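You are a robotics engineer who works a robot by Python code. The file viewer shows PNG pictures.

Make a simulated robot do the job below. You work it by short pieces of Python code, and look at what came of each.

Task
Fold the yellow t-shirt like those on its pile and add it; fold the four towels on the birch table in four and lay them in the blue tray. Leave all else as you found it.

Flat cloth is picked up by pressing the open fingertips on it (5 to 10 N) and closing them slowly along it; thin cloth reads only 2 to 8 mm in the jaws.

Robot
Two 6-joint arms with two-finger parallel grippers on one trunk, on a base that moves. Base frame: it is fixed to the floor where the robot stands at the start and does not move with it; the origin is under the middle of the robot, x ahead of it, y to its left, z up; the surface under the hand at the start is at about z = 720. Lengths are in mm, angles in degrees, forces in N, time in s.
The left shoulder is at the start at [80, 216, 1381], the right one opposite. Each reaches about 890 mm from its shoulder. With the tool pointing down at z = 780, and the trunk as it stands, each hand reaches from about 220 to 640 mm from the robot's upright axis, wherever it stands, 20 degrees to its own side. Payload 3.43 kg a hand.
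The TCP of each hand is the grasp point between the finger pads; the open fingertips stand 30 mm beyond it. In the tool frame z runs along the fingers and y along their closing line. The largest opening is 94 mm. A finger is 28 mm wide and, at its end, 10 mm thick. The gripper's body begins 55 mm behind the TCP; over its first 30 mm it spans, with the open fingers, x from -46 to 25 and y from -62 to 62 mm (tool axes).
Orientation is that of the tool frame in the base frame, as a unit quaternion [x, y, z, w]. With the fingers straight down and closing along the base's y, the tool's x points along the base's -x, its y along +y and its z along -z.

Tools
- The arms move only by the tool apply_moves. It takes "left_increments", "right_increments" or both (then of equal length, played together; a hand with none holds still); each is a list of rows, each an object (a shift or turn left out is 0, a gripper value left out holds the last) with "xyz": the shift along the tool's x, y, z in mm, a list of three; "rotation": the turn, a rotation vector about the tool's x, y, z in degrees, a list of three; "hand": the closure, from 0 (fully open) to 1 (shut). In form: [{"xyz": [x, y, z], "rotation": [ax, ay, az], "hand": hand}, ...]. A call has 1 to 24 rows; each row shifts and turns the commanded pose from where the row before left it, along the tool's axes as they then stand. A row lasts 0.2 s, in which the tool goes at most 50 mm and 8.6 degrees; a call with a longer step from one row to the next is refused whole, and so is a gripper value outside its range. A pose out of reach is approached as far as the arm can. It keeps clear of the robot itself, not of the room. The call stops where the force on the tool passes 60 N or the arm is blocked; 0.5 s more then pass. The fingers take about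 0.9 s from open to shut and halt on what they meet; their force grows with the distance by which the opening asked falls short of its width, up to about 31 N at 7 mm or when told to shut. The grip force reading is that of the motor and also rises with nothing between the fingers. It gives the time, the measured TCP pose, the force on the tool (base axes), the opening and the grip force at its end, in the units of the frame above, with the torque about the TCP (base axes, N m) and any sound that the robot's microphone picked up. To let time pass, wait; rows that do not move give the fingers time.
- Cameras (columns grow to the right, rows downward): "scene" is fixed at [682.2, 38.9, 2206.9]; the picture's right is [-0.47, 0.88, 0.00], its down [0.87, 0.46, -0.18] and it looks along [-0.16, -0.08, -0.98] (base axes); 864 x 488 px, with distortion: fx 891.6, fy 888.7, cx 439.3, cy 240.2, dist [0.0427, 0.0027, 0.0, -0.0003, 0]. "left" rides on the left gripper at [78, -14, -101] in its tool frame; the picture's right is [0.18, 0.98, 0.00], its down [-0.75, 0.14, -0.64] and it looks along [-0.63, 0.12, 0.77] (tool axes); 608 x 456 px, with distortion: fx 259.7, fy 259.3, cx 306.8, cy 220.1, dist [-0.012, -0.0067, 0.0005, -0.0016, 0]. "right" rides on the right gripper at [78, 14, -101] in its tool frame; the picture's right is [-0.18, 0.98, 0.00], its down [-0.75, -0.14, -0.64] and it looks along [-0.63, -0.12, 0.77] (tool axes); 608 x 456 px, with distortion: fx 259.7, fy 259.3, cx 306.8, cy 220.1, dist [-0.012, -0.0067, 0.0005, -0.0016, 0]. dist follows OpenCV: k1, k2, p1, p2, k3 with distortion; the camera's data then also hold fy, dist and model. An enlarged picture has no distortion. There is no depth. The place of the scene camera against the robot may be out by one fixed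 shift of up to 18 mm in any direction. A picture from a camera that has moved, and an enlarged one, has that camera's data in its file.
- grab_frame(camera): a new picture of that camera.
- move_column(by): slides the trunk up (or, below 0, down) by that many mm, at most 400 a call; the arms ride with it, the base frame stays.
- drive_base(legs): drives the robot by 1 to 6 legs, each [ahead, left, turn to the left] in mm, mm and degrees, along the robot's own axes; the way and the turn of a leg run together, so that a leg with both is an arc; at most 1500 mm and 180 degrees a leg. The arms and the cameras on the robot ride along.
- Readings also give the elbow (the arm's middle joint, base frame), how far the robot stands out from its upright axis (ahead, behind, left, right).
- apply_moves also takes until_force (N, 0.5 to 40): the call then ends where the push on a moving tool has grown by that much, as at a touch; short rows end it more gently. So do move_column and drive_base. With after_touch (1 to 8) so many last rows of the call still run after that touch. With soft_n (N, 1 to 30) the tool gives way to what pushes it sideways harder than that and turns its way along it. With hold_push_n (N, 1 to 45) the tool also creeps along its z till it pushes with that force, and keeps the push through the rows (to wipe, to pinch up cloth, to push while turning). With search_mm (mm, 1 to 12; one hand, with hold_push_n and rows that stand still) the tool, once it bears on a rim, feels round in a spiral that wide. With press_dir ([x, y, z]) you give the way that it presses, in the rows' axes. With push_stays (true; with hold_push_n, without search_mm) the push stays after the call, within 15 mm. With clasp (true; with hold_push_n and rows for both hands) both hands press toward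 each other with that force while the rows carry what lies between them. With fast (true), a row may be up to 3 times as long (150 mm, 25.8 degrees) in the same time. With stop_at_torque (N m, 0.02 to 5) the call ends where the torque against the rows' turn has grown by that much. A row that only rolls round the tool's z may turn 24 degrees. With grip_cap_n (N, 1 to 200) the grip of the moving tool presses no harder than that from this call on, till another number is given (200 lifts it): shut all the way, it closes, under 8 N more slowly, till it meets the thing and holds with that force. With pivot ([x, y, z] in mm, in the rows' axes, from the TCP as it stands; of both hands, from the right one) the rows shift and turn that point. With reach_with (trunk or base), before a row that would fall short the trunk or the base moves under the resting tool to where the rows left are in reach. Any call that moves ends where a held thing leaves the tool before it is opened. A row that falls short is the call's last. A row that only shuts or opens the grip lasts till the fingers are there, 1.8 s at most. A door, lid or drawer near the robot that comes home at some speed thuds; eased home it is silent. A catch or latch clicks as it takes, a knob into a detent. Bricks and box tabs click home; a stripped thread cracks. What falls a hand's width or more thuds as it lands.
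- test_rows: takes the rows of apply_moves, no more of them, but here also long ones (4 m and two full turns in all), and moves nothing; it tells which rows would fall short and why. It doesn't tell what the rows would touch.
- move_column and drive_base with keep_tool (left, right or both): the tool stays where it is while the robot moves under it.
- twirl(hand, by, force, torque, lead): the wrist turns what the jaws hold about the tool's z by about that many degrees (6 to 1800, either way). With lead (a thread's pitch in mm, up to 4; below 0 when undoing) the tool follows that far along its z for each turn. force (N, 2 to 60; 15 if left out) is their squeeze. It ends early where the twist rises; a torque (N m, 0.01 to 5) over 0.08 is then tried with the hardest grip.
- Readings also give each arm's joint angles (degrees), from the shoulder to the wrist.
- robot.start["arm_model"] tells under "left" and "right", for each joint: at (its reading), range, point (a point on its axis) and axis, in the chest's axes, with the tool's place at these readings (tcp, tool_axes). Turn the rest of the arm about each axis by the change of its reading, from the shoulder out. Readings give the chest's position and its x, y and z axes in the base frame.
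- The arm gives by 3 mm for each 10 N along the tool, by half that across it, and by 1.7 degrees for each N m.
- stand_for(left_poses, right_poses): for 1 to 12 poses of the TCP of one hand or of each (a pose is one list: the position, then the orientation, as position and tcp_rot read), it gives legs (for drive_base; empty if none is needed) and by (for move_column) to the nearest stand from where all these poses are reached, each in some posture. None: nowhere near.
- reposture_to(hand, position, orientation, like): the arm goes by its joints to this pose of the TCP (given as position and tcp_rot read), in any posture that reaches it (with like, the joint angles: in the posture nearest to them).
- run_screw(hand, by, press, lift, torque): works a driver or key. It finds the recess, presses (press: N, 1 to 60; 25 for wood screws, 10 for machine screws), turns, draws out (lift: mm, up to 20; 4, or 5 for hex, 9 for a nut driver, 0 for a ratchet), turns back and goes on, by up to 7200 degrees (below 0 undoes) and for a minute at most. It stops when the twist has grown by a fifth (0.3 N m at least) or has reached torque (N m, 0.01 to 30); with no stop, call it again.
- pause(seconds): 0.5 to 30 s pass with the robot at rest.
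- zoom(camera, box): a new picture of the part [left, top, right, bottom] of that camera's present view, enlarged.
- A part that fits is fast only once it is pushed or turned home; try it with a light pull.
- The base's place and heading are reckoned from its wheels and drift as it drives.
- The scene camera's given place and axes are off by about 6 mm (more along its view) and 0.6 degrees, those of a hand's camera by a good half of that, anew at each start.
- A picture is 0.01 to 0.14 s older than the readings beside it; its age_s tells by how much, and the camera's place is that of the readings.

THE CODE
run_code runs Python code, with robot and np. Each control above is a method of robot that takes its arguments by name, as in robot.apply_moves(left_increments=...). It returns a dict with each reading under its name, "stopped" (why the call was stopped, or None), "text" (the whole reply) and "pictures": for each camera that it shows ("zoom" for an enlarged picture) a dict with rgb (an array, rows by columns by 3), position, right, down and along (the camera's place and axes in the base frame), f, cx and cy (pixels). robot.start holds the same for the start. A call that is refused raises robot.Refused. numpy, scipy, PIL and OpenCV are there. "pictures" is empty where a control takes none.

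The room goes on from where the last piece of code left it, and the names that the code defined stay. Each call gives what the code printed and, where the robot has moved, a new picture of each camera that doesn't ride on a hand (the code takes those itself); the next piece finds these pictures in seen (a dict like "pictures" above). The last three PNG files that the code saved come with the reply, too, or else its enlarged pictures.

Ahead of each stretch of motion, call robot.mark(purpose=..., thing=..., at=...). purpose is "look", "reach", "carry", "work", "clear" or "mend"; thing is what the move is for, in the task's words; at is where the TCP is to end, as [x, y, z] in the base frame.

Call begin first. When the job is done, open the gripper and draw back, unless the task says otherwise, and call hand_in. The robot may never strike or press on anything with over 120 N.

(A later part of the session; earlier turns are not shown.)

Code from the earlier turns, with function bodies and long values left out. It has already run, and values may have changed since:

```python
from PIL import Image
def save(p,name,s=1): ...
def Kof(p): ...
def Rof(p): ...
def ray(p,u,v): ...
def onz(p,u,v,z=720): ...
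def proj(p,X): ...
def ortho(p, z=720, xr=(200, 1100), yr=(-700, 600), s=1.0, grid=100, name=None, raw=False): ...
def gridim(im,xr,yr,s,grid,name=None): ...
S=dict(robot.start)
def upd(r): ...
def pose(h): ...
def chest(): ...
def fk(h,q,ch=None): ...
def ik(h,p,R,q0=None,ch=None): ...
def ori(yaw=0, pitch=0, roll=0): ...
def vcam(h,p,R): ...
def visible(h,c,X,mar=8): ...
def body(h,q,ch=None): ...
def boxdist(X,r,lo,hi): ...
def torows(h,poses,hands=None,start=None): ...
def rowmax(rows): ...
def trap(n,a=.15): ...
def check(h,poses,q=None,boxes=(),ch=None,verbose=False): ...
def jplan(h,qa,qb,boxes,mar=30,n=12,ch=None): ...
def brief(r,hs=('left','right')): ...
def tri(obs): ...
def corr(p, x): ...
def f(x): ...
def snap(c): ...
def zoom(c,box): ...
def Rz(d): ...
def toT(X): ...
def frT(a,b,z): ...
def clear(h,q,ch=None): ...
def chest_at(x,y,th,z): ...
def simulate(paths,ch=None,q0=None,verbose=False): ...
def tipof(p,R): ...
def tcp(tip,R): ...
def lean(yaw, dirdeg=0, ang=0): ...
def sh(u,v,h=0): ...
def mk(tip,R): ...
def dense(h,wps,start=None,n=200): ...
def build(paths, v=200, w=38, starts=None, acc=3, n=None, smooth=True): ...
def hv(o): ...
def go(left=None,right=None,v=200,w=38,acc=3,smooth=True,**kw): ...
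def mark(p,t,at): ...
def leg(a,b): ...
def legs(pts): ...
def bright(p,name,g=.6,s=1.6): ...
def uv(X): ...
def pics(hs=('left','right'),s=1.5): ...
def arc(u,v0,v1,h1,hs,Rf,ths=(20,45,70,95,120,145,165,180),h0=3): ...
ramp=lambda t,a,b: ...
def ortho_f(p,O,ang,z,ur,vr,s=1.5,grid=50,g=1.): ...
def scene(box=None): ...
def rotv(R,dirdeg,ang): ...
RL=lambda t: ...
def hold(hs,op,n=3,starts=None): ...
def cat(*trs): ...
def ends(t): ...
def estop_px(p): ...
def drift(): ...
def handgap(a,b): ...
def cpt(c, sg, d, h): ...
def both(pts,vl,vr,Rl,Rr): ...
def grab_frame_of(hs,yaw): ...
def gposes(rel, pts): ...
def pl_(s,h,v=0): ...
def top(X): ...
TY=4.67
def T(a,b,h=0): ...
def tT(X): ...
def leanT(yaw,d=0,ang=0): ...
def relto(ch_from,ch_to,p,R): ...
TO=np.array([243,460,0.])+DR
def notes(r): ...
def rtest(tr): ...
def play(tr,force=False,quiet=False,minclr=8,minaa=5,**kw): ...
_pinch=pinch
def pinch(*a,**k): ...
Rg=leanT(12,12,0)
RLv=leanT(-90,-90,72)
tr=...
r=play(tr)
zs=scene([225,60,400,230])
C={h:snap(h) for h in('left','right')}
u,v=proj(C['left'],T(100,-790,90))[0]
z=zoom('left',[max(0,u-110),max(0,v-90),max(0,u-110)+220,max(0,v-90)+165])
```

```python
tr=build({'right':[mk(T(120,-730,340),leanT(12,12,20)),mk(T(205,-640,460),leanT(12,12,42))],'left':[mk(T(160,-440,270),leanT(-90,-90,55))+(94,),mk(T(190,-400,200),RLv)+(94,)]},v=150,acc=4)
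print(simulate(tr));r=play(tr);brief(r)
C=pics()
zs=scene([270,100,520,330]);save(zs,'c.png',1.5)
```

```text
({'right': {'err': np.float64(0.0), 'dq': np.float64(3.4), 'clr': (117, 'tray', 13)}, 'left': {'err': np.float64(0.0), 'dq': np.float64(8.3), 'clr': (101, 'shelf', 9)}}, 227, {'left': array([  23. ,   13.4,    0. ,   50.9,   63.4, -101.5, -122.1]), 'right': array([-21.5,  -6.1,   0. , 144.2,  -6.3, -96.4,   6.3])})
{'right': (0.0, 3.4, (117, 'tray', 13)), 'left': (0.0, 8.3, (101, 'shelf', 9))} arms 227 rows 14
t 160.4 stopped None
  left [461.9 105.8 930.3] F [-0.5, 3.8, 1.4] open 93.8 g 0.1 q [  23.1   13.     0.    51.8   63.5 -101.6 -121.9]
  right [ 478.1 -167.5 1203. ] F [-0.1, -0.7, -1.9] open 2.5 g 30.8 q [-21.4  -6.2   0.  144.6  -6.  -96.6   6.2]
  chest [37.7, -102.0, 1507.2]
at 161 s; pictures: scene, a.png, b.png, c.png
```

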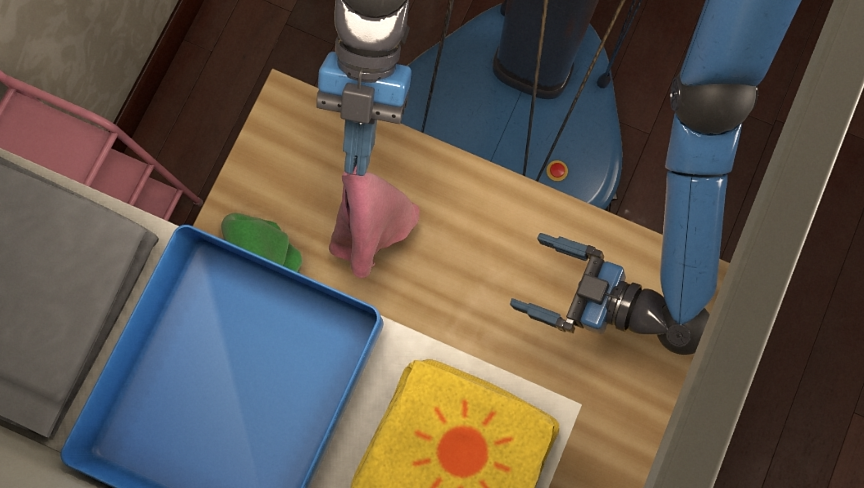

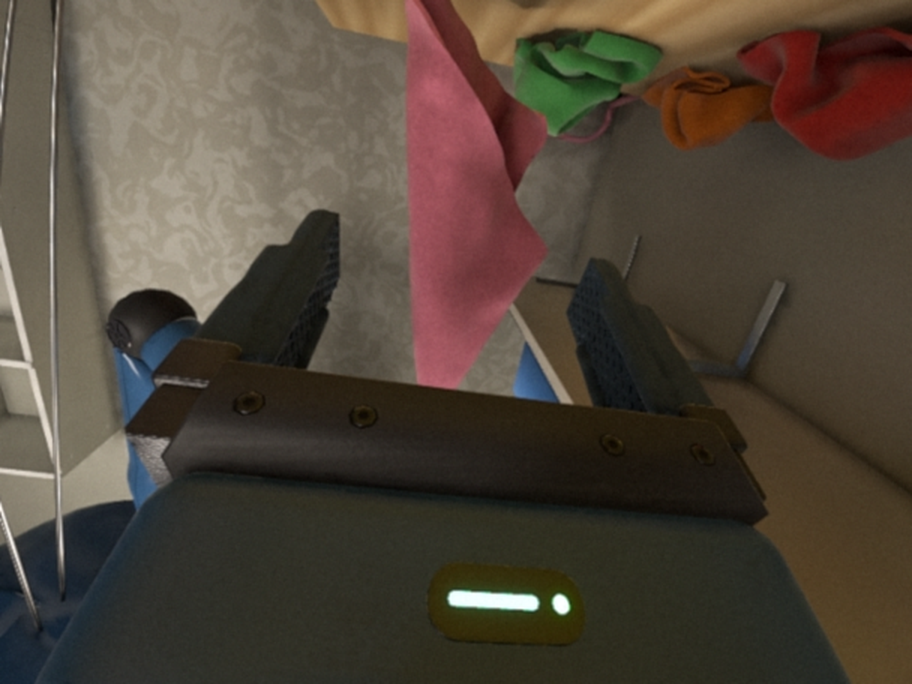

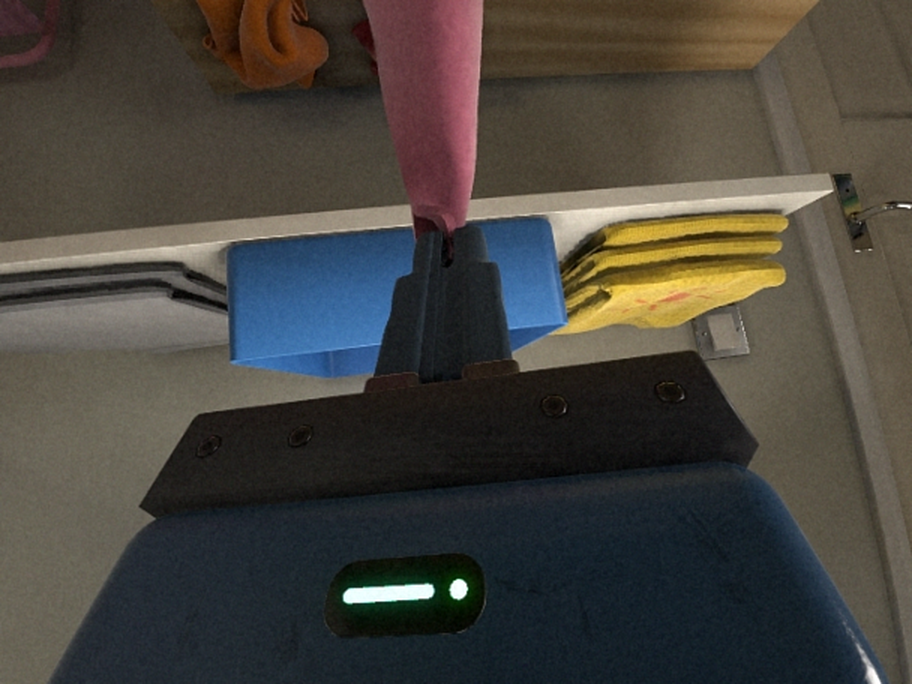

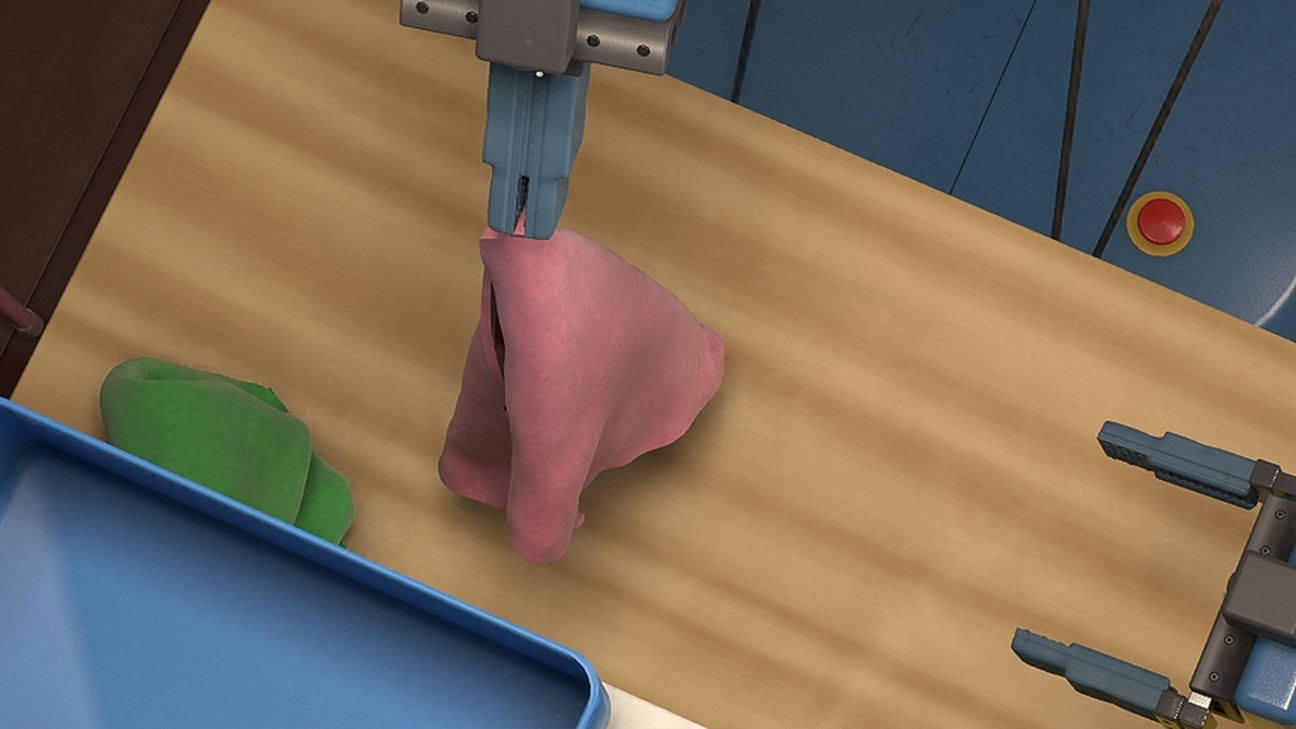

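```python
zl=zoom('left',[230,0,420,270]);zl2=zoom('left',[280,60,400,200]);zs=scene([315,165,435,285])
def up(p,name,g=.7,s=1.8,rot=True):
    im=Image.fromarray((255*(p['rgb']/255.)**g).astype(np.uint8));im=im.resize((int(im.width*s),int(im.height*s)),Image.LANCZOS);im.save(name)
up(zl,'a.png');up(zl2,'b.png');up(zs,'c.png',s=1.6)
```

```text
at 164 s; pictures: a.png, b.png, c.png
```

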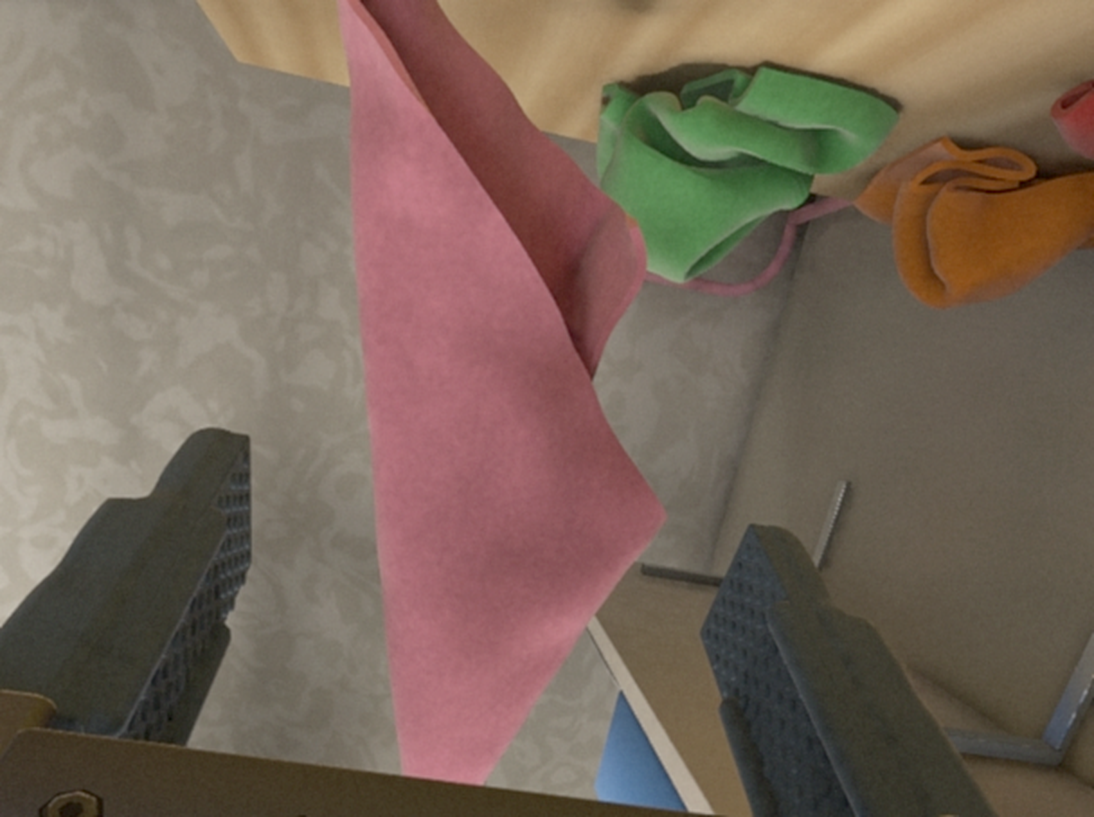

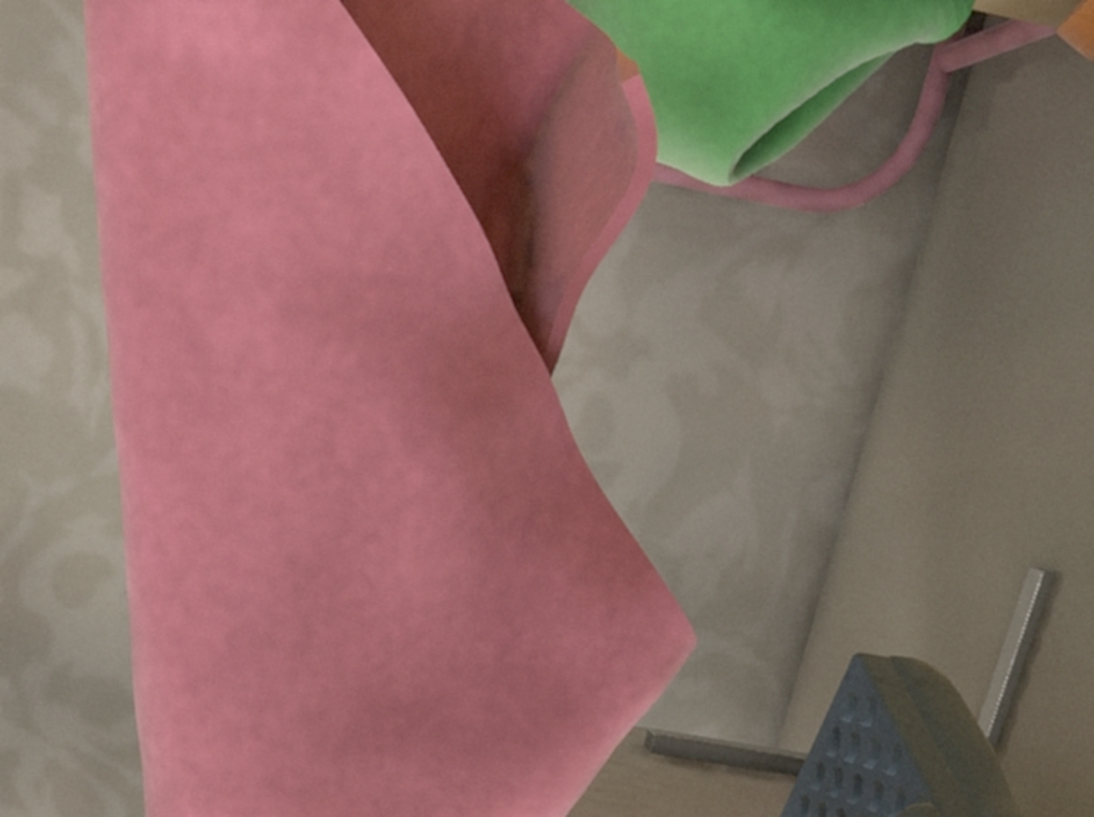

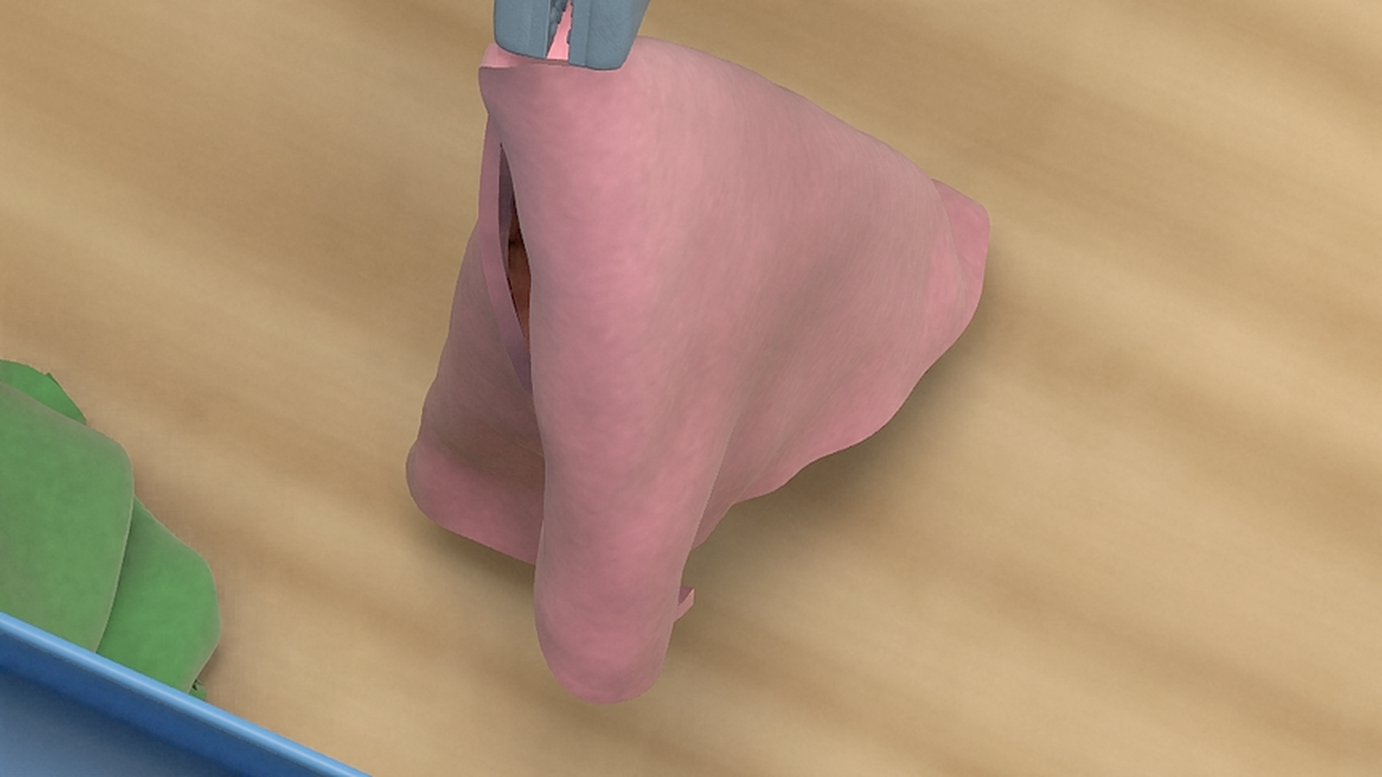

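```python
tipR=tipof(*pose('right'))
for n,a,b in[('corner',(693,596),(630,72)),('pleat',(607,700),(696,640))]:
    X,e=tri([(zs,a[0]/1.6,a[1]/1.6),(zl2,b[0]/1.8,b[1]/1.8)]);print(n,tT(X),e,np.linalg.norm(X-tipR))
X,e=tri([(zs,988/1.6,210/1.6),(zl,335/1.8,-40/1.8)]);print(tT(X),e,np.linalg.norm(X-tipR))
for h in (30,60,90,120,150,180): print(h,tT(onz(zs,988/1.6,210/1.6,720+h)),proj(snap('left'),onz(zs,988/1.6,210/1.6,720+h)),tT(onz(zs,410/1.6,480/1.6,720+h)))
```

```text
corner [ 246.  -618.3  105.3] [2.3, 2.3] 358.60775285490814
pleat [ 289.  -611.2  221.7] [2.5, 2.5] 255.56477197295752
[ 118.3 -598.7   48.3] [2.7, 2.7] 423.1672393041993
30 [ 111.8 -600.4   30. ] [[248.2 -35.6]] [ 236.7 -707.1   30. ]
60 [ 117.9 -597.2   60. ] [[250.9  -1.7]] [ 240.3 -701.7   60. ]
90 [ 124.1 -594.1   90. ] [[253.6  31. ]] [ 243.8 -696.3   90. ]
120 [ 130.2 -590.9  120. ] [[256.2  62.1]] [ 247.4 -691.   120. ]
150 [ 136.3 -587.7  150. ] [[258.7  91.7]] [ 250.9 -685.6  150. ]
180 [ 142.5 -584.5  180. ] [[261.  119.9]] [ 254.5 -680.2  180. ]
at 167 s; pictures: none, as the robot has not moved
```

```python
RLg=leanT(-65,-65,66)
cn=T(243,-503,155)
mark('reach','pink towel',cn)
tr=build({'right':[mk(T(215,-540,510),leanT(37,37,42))],'left':[mk(cn+[0,0,22]-85*RLg[:,2]*[1,1,0],RLg)+(60,)]},v=90,w=25,acc=5)
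print(simulate(tr));r=play(tr);brief(r)
r=upd(robot.pause(seconds=1.0))
C=pics(['left'])
u,v=proj(C['left'],cn)[0];zl=zoom('left',[u-80,u*0+max(0,v-80),u+80,max(0,v-80)+160]);up(zl,'b.png')
u,v=proj(scene(),cn)[0];zs=scene([u-70,v-80,u+70,v+50]);up(zs,'c.png',s=1.6)
```

```text
({'right': {'err': np.float64(0.0), 'dq': np.float64(2.6), 'clr': (110, 'tray', 5)}, 'left': {'err': np.float64(0.0), 'dq': np.float64(4.8), 'clr': (114, 'shelf', 0)}}, 266, {'left': array([  17.5,   -2.5,    0. ,   70.9,   69.8,  -74.7, -107.2]), 'right': array([ -25.8,    8.4,    0. ,  139.8,    7.9, -106.6,   -6.2])})
{'right': (0.0, 2.6, (110, 'tray', 5)), 'left': (0.0, 4.8, (114, 'shelf', 0))} arms 266 rows 10
t 169.4 stopped None
  left [474.   69.  909.4] F [1.5, 2.7, 2.3] open 59.9 g 0.0 q [  17.3   -2.6    0.    71.2   69.6  -74.8 -106.6]
  right [ 485.5  -72.9 1252.2] F [-0.3, -1.5, -0.9] open 2.5 g 30.8 q [ -26.     8.5    0.   139.8    7.7 -106.8   -6.5]
  chest [38.2, -101.9, 1507.2]
at 171 s; pictures: scene, a.png, b.png, c.png
```

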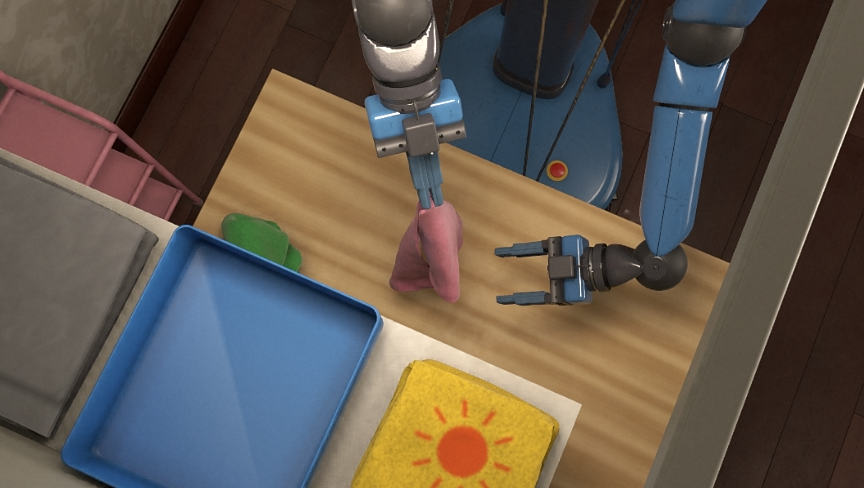

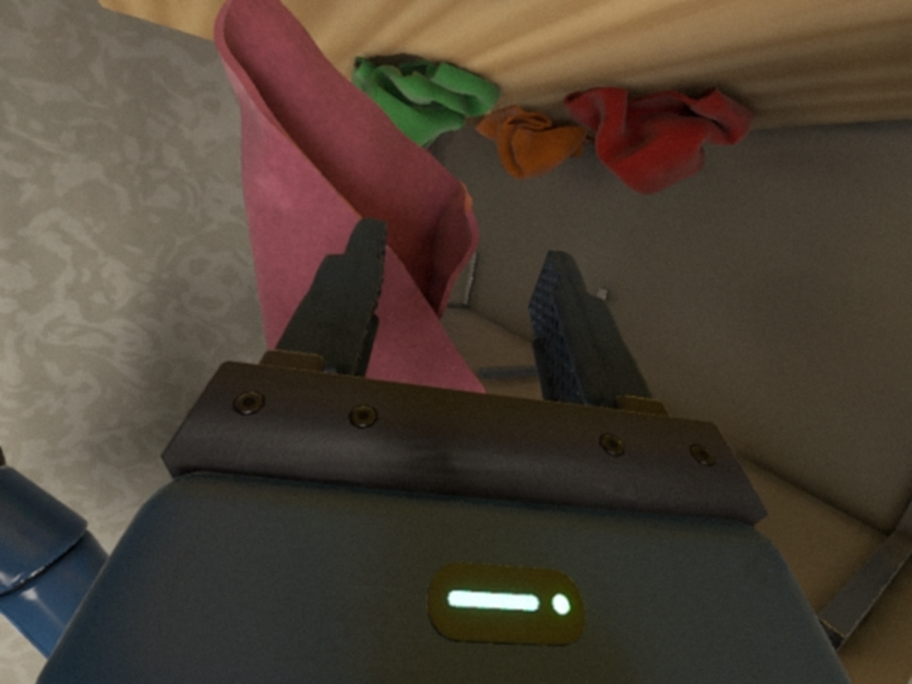

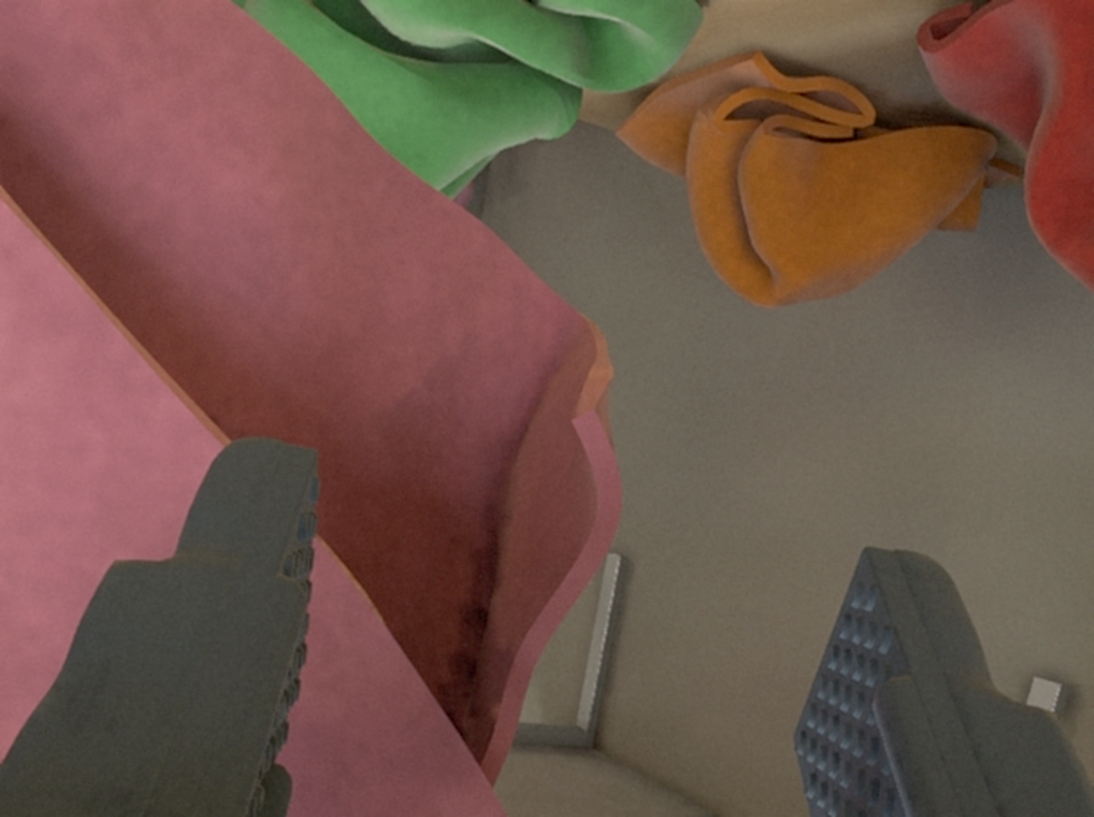

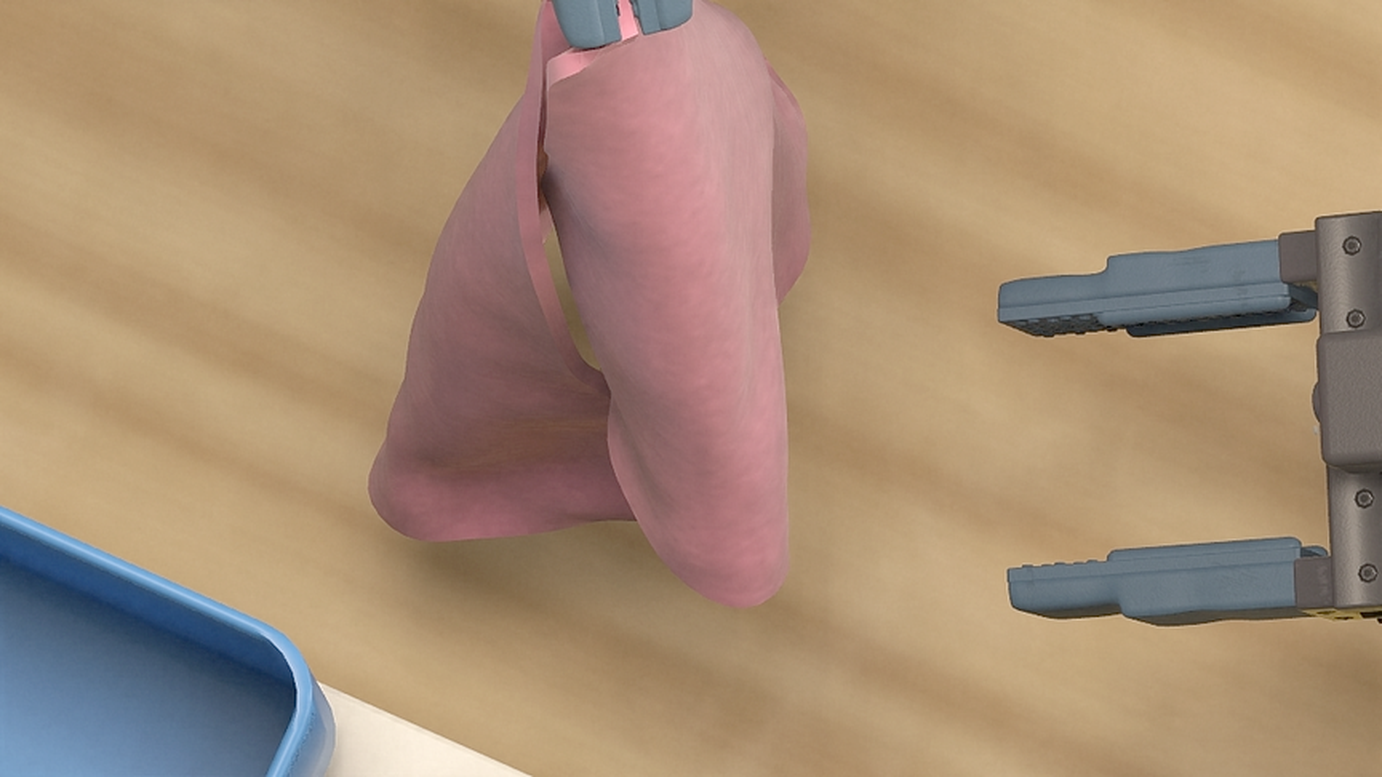

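```python
d=ray(zl,584/1.8,418/1.8);o=zl['position'];X=o+d*((cn-o)@d);print(tT(X),np.linalg.norm(X-cn),np.linalg.norm(X-tipof(*pose('right'))))
print('bend',tT(onz(zs,372/1.6,490/1.6,X[2])),np.linalg.norm(onz(zs,372/1.6,490/1.6,X[2])-X))
d2=ray(zl,608/1.8,500/1.8);X2=o+d2*((cn-o)@d2);print(tT(X2))
hd=Rz(TY-65)[:,0];nr=Rz(TY-65)[:,1]
tg=X+hd*30+np.array([0,0,12])+nr*3
print(tT(tg))
r=go(left=[mk(tg-35*hd+[0,0,4],RLg)+(44,),mk(tg,RLg)+(44,)],v=90,acc=3);brief(r,['left'])
C=pics(['left']);zl=zoom('left',[240,100,400,230]);up(zl,'b.png')
```

```text
[ 247.8 -500.2  154.3] 5.61521759031994 359.14772408156597
bend [ 277.1 -576.7  154.3] 81.9248215491982
[ 252.9 -496.5  166.6]
[ 263.2 -526.1  166.3]
{'left': (0.0, 2.8, (114, 'shelf', 7))} arms 226 rows 9
t 173.1 stopped None
  left [534.5 -19.4 898.6] F [0.2, 2.1, 2.7] open 43.7 g 0.0 q [  -0.5    5.2    0.    59.9   76.1  -58.1 -105.5]
  chest [38.0, -102.0, 1507.2]
at 174 s; pictures: scene, a.png, b.png
```

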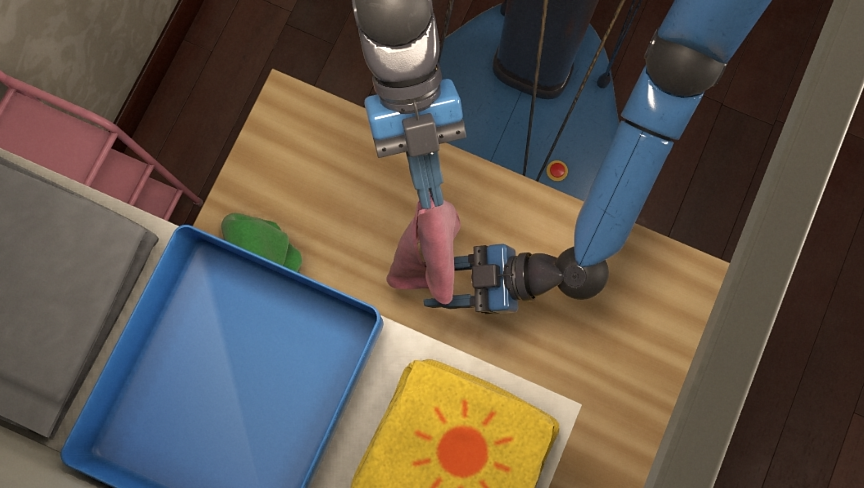

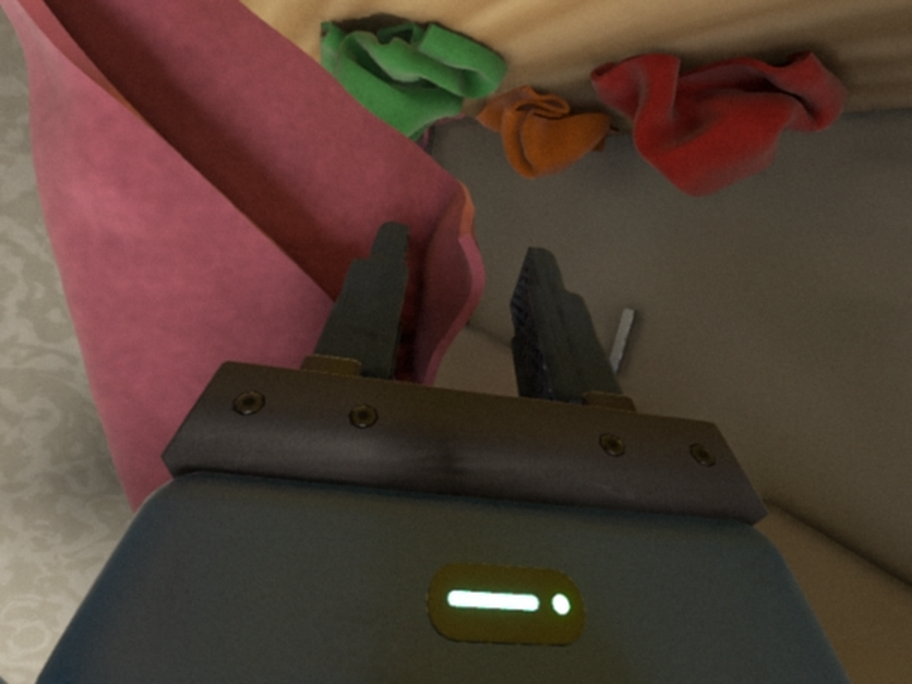

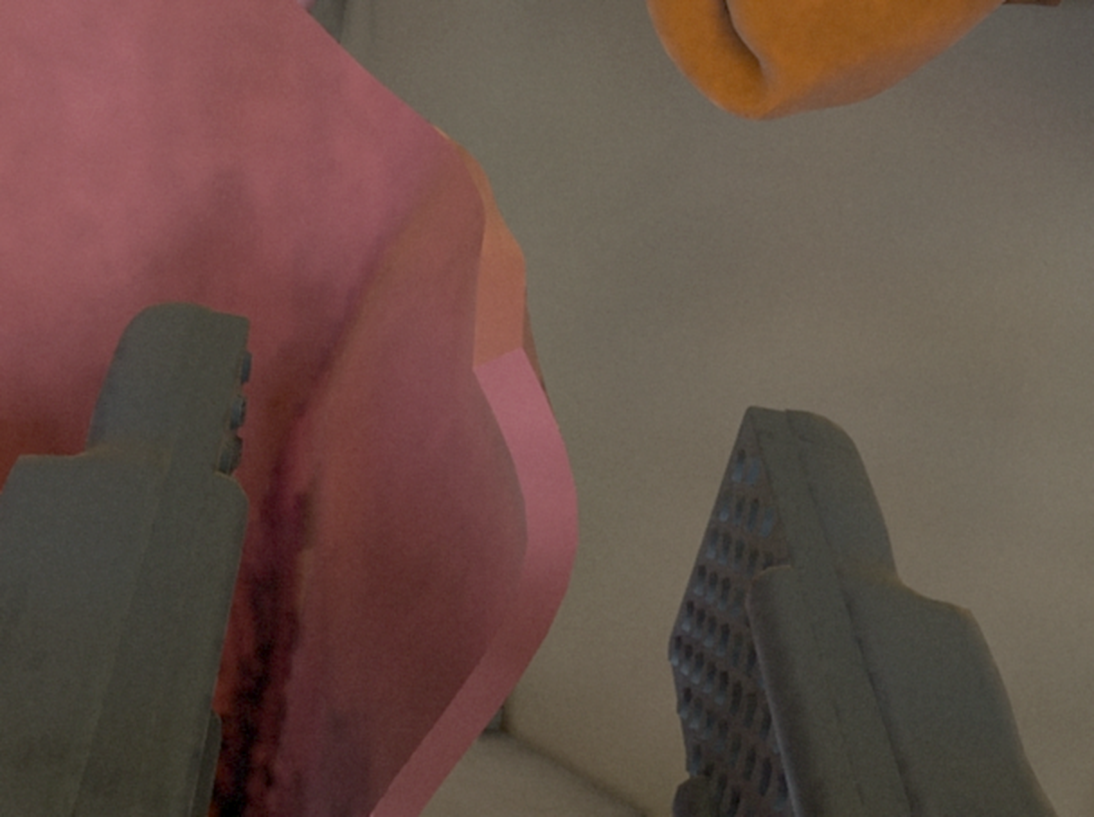

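```python
r=play(hold(['left'],0,3));brief(r,['left'])
mark('work','pink towel',T(190,-190,380))
pr=[mk(T(212,-535,470),leanT(100,35,40)),mk(T(205,-520,410),leanT(160,30,35)),mk(T(195,-505,360),leanT(190,25,30))]
pl=[mk(T(240,-440,185),leanT(-70,-62,58)),mk(T(220,-300,235),leanT(-80,-50,40)),mk(T(195,-190,360),leanT(-90,-10,28))]
tr=build({'left':pl,'right':pr},v=110,w=36,acc=3)
print([round(np.linalg.norm(tipof(*a[:2])-tipof(*b[:2]))) for a,b in zip(tr['left'],tr['right'])])
print(simulate(tr))
if S['left_opening']>1.5:
    r=play(tr);brief(r)
C=pics()
zs=scene([400,130,700,380]);up(zs,'c.png',s=1.6)
```

```text
{'left': (0.0, 0.1, (114, 'shelf', 2))} arms 226 rows 3
t 175.2 stopped None
  left [534.4 -19.  898.3] F [0.6, 3.7, 3.1] open 3.1 g 30.8 q [  -0.4    5.2    0.    59.8   76.1  -58.1 -105.6]
  chest [38.0, -101.9, 1507.2]
[346, 344, 340, 335, 329, 323, 318, 312, 306, 301, 297, 292, 288, 285, 283, 281, 281, 281, 282, 283, 284, 287, 291, 297, 306, 312, 315]
({'left': {'err': np.float64(0.0), 'dq': np.float64(3.8), 'clr': (89, 'shelf', 15)}, 'right': {'err': np.float64(0.0), 'dq': np.float64(7.3), 'clr': (102, 'tray', 11)}}, 198, {'left': array([  31.7,   -3.5,    0. ,  126.9,   18.5, -101.2, -114.4]), 'right': array([ -38.5,    0.7,    0. ,  121.5,   -6.6,  -92.9, -153.7])})
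{'left': (0.0, 3.8, (89, 'shelf', 15)), 'right': (0.0, 7.3, (102, 'tray', 11))} arms 198 rows 27
t 182.3 stopped None
  left [ 438.7  288.3 1105.5] F [-0.9, 0.0, 1.0] open 3.1 g 31.0 q [  32.    -3.7    0.   126.9   18.9 -100.8 -114.6]
  right [ 465.7  -35.1 1106.2] F [-0.8, -0.1, 0.4] open 2.5 g 31.2 q [ -38.4    0.8    0.   121.5   -6.6  -93.  -153.8]
  chest [38.2, -101.6, 1507.2]
at 183 s; pictures: scene, a.png, b.png, c.png
```

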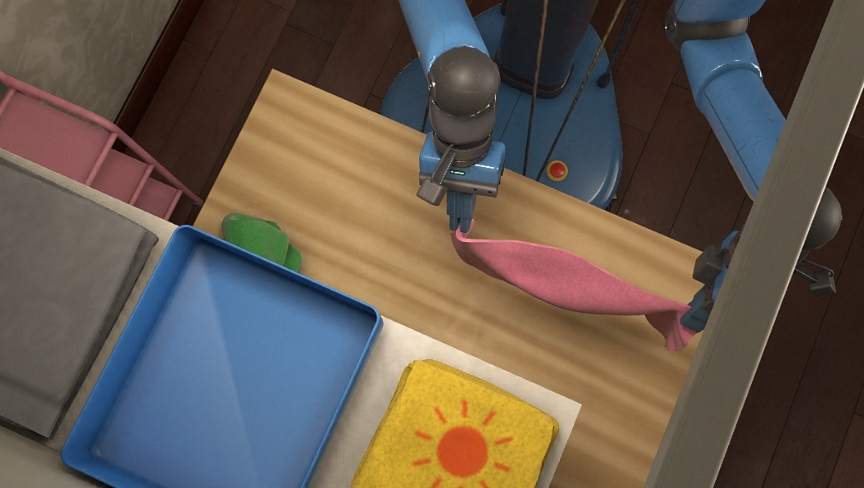

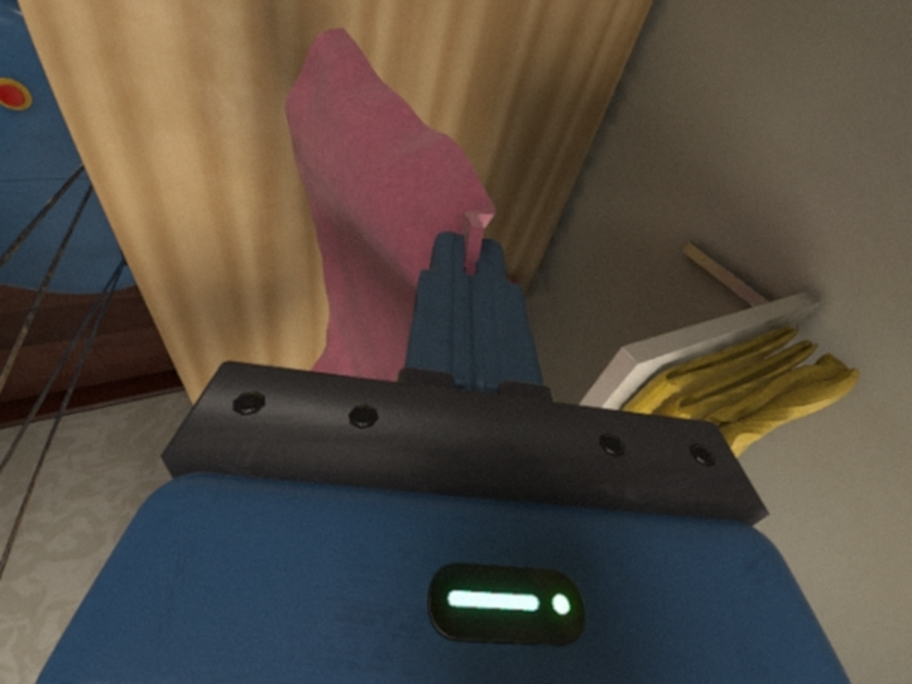

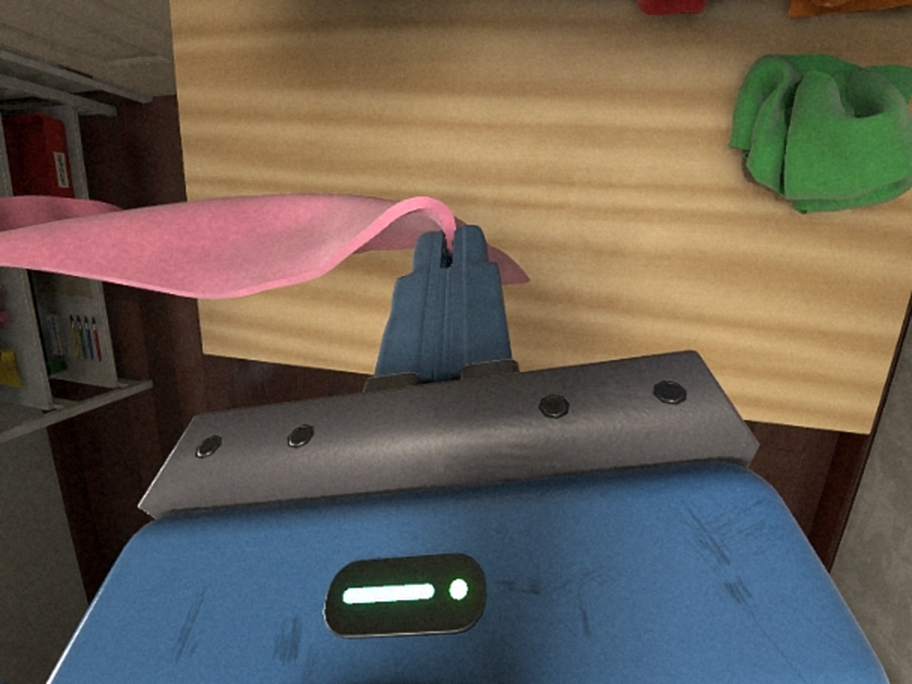

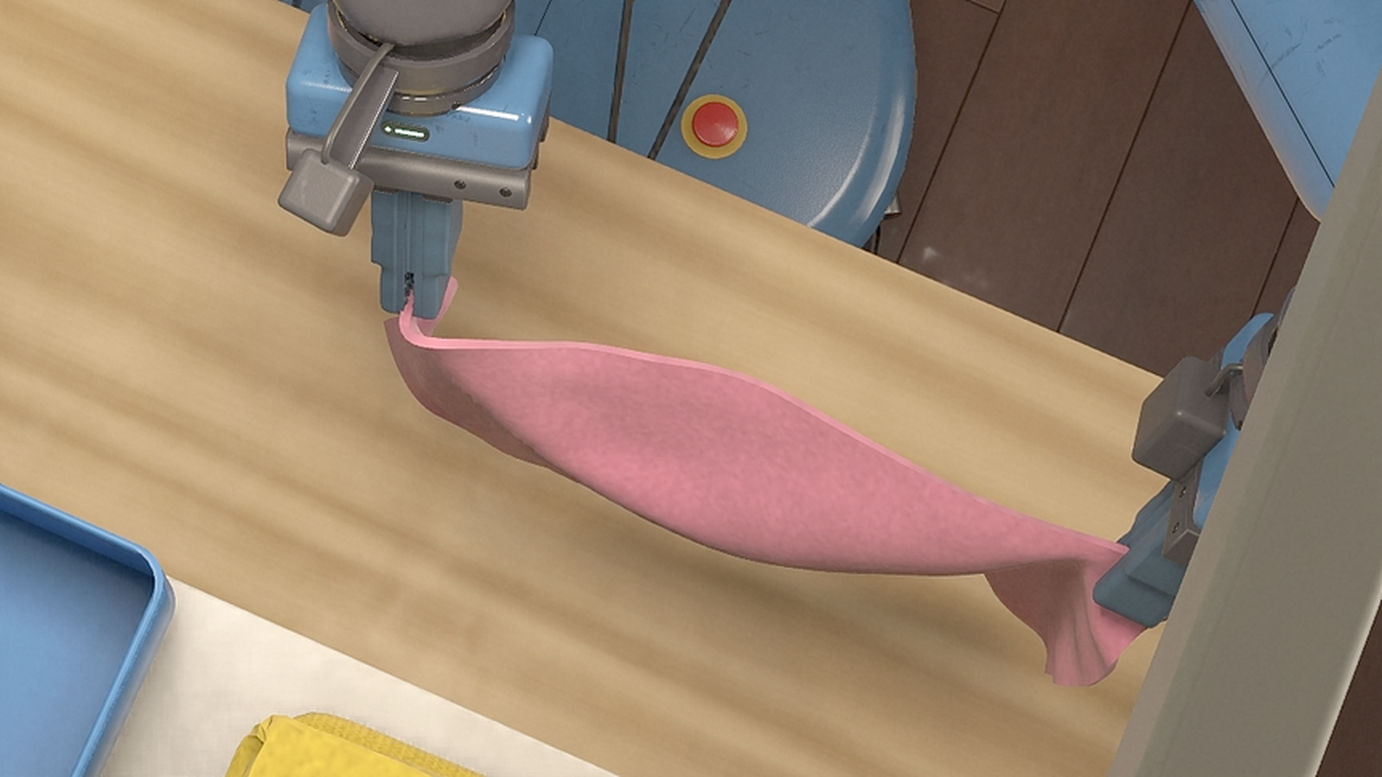

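```python
X,e=tri([(zs,386/1.6,321/1.6),(C['right'],528/1.5,281/1.5)]);print('BR',tT(X),e,np.linalg.norm(X-tipof(*pose('right'))))
def two(pts,bl,br,Rl,Rr):
    # pts: (a,h[,extra]) ; Rl,Rr: functions of the third entry
    return {'left':[mk(T(p[0],bl,p[1]),Rl(p[2])) for p in pts],'right':[mk(T(p[0],br,p[1]),Rr(p[2])) for p in pts]}
FL=lambda f:rotv(leanT(-90,-90,22),TY,f)
FR=lambda f:rotv(leanT(200,90,15),TY,f)
ch=(chest()[0]+[0,0,-107],chest()[1])
w=two([(75,270,12),(95,232,12),(130,195,12),(200,128,12),(275,55,12),(325,25,12)],-172,-512,FL,FR)
print(simulate(w,ch,verbose=True)[:2])
w=two([(290,70,12),(220,105,18),(150,75,24),(100,22,28)],-172,-512,FL,FR)
print(simulate(w,ch,verbose=True)[:2])
```

```text
BR [ 171.  -522.7  158.8] [0.9, 0.9] 203.66645925055752
left 0 [ 324.6  305.4 1017.2] [  50.6   -9.3    0.   131.3   29.2 -115.  -125.6] 55.7 shelf 233
right 0 [ 353.6  -52.4 1018.3] [ -43.4   -5.1    0.   135.1    3.1 -111.1 -156.7] 0.0 shelf 183
left 1 [344.5 307.  979.2] [  48.    -5.8    0.   122.9   28.1 -115.  -125.9] 33.7 shelf 219
right 1 [373.5 -50.8 980.3] [ -40.7   -6.1    0.   128.3    3.9 -103.4 -159.5] 0.0 shelf 160
left 2 [379.4 309.9 942.2] [  44.     0.1    0.   112.1   27.  -115.  -124.7] 8.5 shelf 197
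right 2 [408.4 -47.9 943.3] [ -36.5   -4.1    0.   119.2    5.2  -96.5 -163.8] 0.0 shelf 127
left 3 [449.2 315.6 875.2] [  37.1    7.8    0.    91.5   25.2 -102.5 -124.5] 0.0 shelf 174
right 3 [478.1 -42.2 876.3] [ -30.1    2.8    0.    99.2    7.1  -84.2 -171.2] 0.0 shelf 101
left 4 [523.9 321.7 802.2] [  31.6   20.1    0.    61.2   25.   -83.9 -127.1] 0.0 table 102
right 4 [552.9 -36.1 803.3] [ -27.3   14.1    0.    71.9    5.5  -68.6 -172. ] 16.1 shelf 99
left 5 [573.7 325.8 772.2] [  28.7   34.9    0.    30.4   27.   -68.3 -131.7] 0.0 table 72
right 5 [602.7 -32.1 773.3] [ -25.8   24.7    0.    50.5    3.8  -57.8 -172. ] 25.5 table 79
({'left': {'err': np.float64(55.7), 'dq': np.float64(30.8), 'clr': (72, 'table', 5)}, 'right': {'err': np.float64(25.5), 'dq': np.float64(27.3), 'clr': (79, 'table', 5)}}, 168)
left 0 [538.9 322.9 817.2] [  30.7   21.9    0.    61.2   25.   -85.1 -125.5] 0.0 table 117
right 0 [567.8 -34.9 818.3] [ -26.6   16.     0.    71.9    5.4  -70.6 -172. ] 17.9 shelf 78
left 1 [466.3 317.  851.5] [  37.3    7.6    0.    86.6   28.2  -93.6 -128.7] 0.0 table 144
right 1 [495.2 -40.9 852.6] [ -30.6    2.2    0.    94.7    4.1  -74.  -172. ] 1.3 shelf 112
left 2 [393.8 311.1 820.4] [  46.8   -2.9    0.    91.9   32.1  -89.9 -141.7] 0.0 table 105
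right 2 [422.6 -46.8 821.5] [ -39.4   -9.5    0.   100.    -3.1  -62.5 -163.2] 0.0 table 116
left 3 [342.2 306.9 766.6] [  55.8   -7.     0.    85.1   35.   -83.9 -156.8] 0.0 table 46
right 3 [370.9 -51.  767.6] [ -48.9  -14.7    0.    93.5  -12.9  -49.4 -149.2] 0.0 table 59
({'left': {'err': np.float64(0.0), 'dq': np.float64(65.7), 'clr': (46, 'table', 3)}, 'right': {'err': np.float64(17.9), 'dq': np.float64(49.6), 'clr': (59, 'table', 3)}}, 203)
at 183 s; pictures: none, as the robot has not moved
```

```python
FL=lambda f:rotv(leanT(-90,-90,14),TY,f)
FR=lambda f:rotv(leanT(186,90,12),TY,f)
bl,br=-198,-536
ch=(chest()[0]+[0,0,-70],chest()[1]);st={h:(pose(h)[0]+[0,0,-70],pose(h)[1]) for h in('left','right')}
w1=two([(72,258,22)],bl,br,FL,FR);w2=two([(80,222,20),(112,185,18),(190,112,14),(262,50,12),(298,28,12)],bl,br,FL,FR)
t1=build(w1,v=110,starts=st,acc=4);t2=build(w2,v=100,starts=ends(t1))
rep=simulate(cat(t1,t2),ch);print(rep)
if max(x['err'] for x in rep[0].values())<2:
    r=upd(robot.move_column(by=-70))
    r=play(build(w1,v=110,acc=4));brief(r)
    r=play(build(w2,v=100));brief(r)
    C=pics()
    zs=scene([380,170,720,440])
    ims=[ortho_f(p,TO,TY,724,(0,400),(-620,-120),1.25,g=.8) for p in(zs,C['left'],C['right'])]
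    Image.fromarray(np.hstack(ims)).save('c.png')
```

```text
({'left': {'err': np.float64(0.0), 'dq': np.float64(7.4), 'clr': (82, 'table', 27)}, 'right': {'err': np.float64(0.0), 'dq': np.float64(7.2), 'clr': (80, 'table', 27)}}, 162, {'left': array([  24.1,   23. ,    0. ,   46.3,   19.5,  -65.4, -123. ]), 'right': array([ -22.7,   21.7,    0. ,   48.6,    8. ,  -55. , -168.5])})
{'left': (0.0, 3.3, (137, 'shelf', 0)), 'right': (0.0, 3.0, (111, 'tray', 0))} arms 162 rows 9
Traceback (most recent call last):
  File "code66", line 11, in <module>
    r=play(build(w1,v=110,acc=4));brief(r)
  File "code56", line 11, in play
    if not force and (any(r['err']>4 or r['clr'][0]<minclr or r['dq']>22 for r in rep.values()) or aa<minaa or 'every row' not in txt): raise Exception('path check failed: '+txt)
                                                                                                                                        ^^^^^^^^^^^^^^^^^^^^^^^^^^^^^^^^^^^^^^^^^^
Exception: path check failed: left hand would fall short: row 8, 9 (row 8: the arm would meet the robot's body; short by 10.0 mm and 1.0 degrees; no clear posture reaches the last pose from here; it does with the base -71.0 mm ahead and 71.0 to the left; it does with the tool turned by [10.0, 11.0, 2.0] degrees about the base axes; with reach_with the robot looks for a place from which the rows are in reach)
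at 187 s; pictures: scene
```

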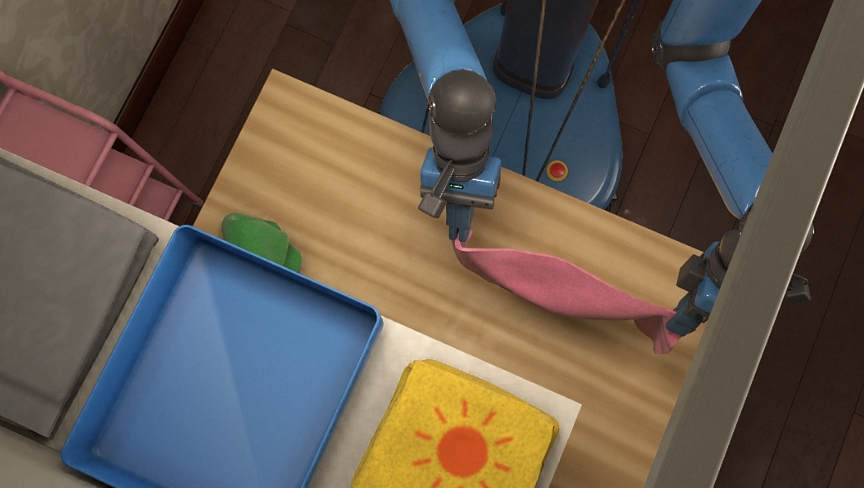

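```python
w1=two([(92,258,19)],bl,br,FL,FR);w2=two([(100,222,16),(132,185,15),(210,112,14),(282,50,14),(318,28,14)],bl,br,FL,FR)
t1=build(w1,v=110,acc=4);t2=build(w2,v=100,starts=ends(t1));print(rtest(cat(t1,t2)))
if 'every row' in rtest(cat(t1,t2)):
    r=play(t1);brief(r)
    r=play(build(w2,v=100));brief(r)
    C=pics()
    zs=scene([380,170,720,440])
    ims=[ortho_f(p,TO,TY,724,(0,400),(-620,-120),1.25,g=.8) for p in(zs,C['left'],C['right'])]
    Image.fromarray(np.hstack(ims)).save('c.png')
```

```text
every row is in reach
{'left': (0.0, 2.8, (137, 'shelf', 0)), 'right': (0.0, 2.7, (111, 'tray', 0))} arms 183 rows 8
t 189.6 stopped None
  left [ 339.5  276.8 1005.7] F [0.5, 0.5, 2.0] open 3.1 g 30.9 q [  45.2  -10.9    0.   129.4   25.3 -113.3 -126.5]
  right [ 368.8  -74.2 1006.1] F [1.1, 1.2, -0.2] open 2.5 g 31.1 q [ -43.   -12.4    0.   131.    -3.7  -96.3 -146.6]
  chest [37.6, -102.0, 1437.5]
{'left': (0.0, 8.2, (79, 'table', 18)), 'right': (0.0, 7.9, (78, 'table', 18))} arms 184 rows 19
t 194.2 stopped None
  left [568.2 295.5 775.6] F [1.9, 0.5, 1.0] open 3.1 g 30.8 q [  23.5   26.4    0.    40.2   21.1  -60.8 -124.6]
  right [596.3 -55.2 775.1] F [-0.7, 0.6, 1.0] open 2.5 g 31.0 q [ -22.1   25.1    0.    42.5    7.9  -50.6 -169.5]
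  chest [37.8, -101.9, 1437.5]
at 194 s; pictures: scene, a.png, b.png, c.png
```

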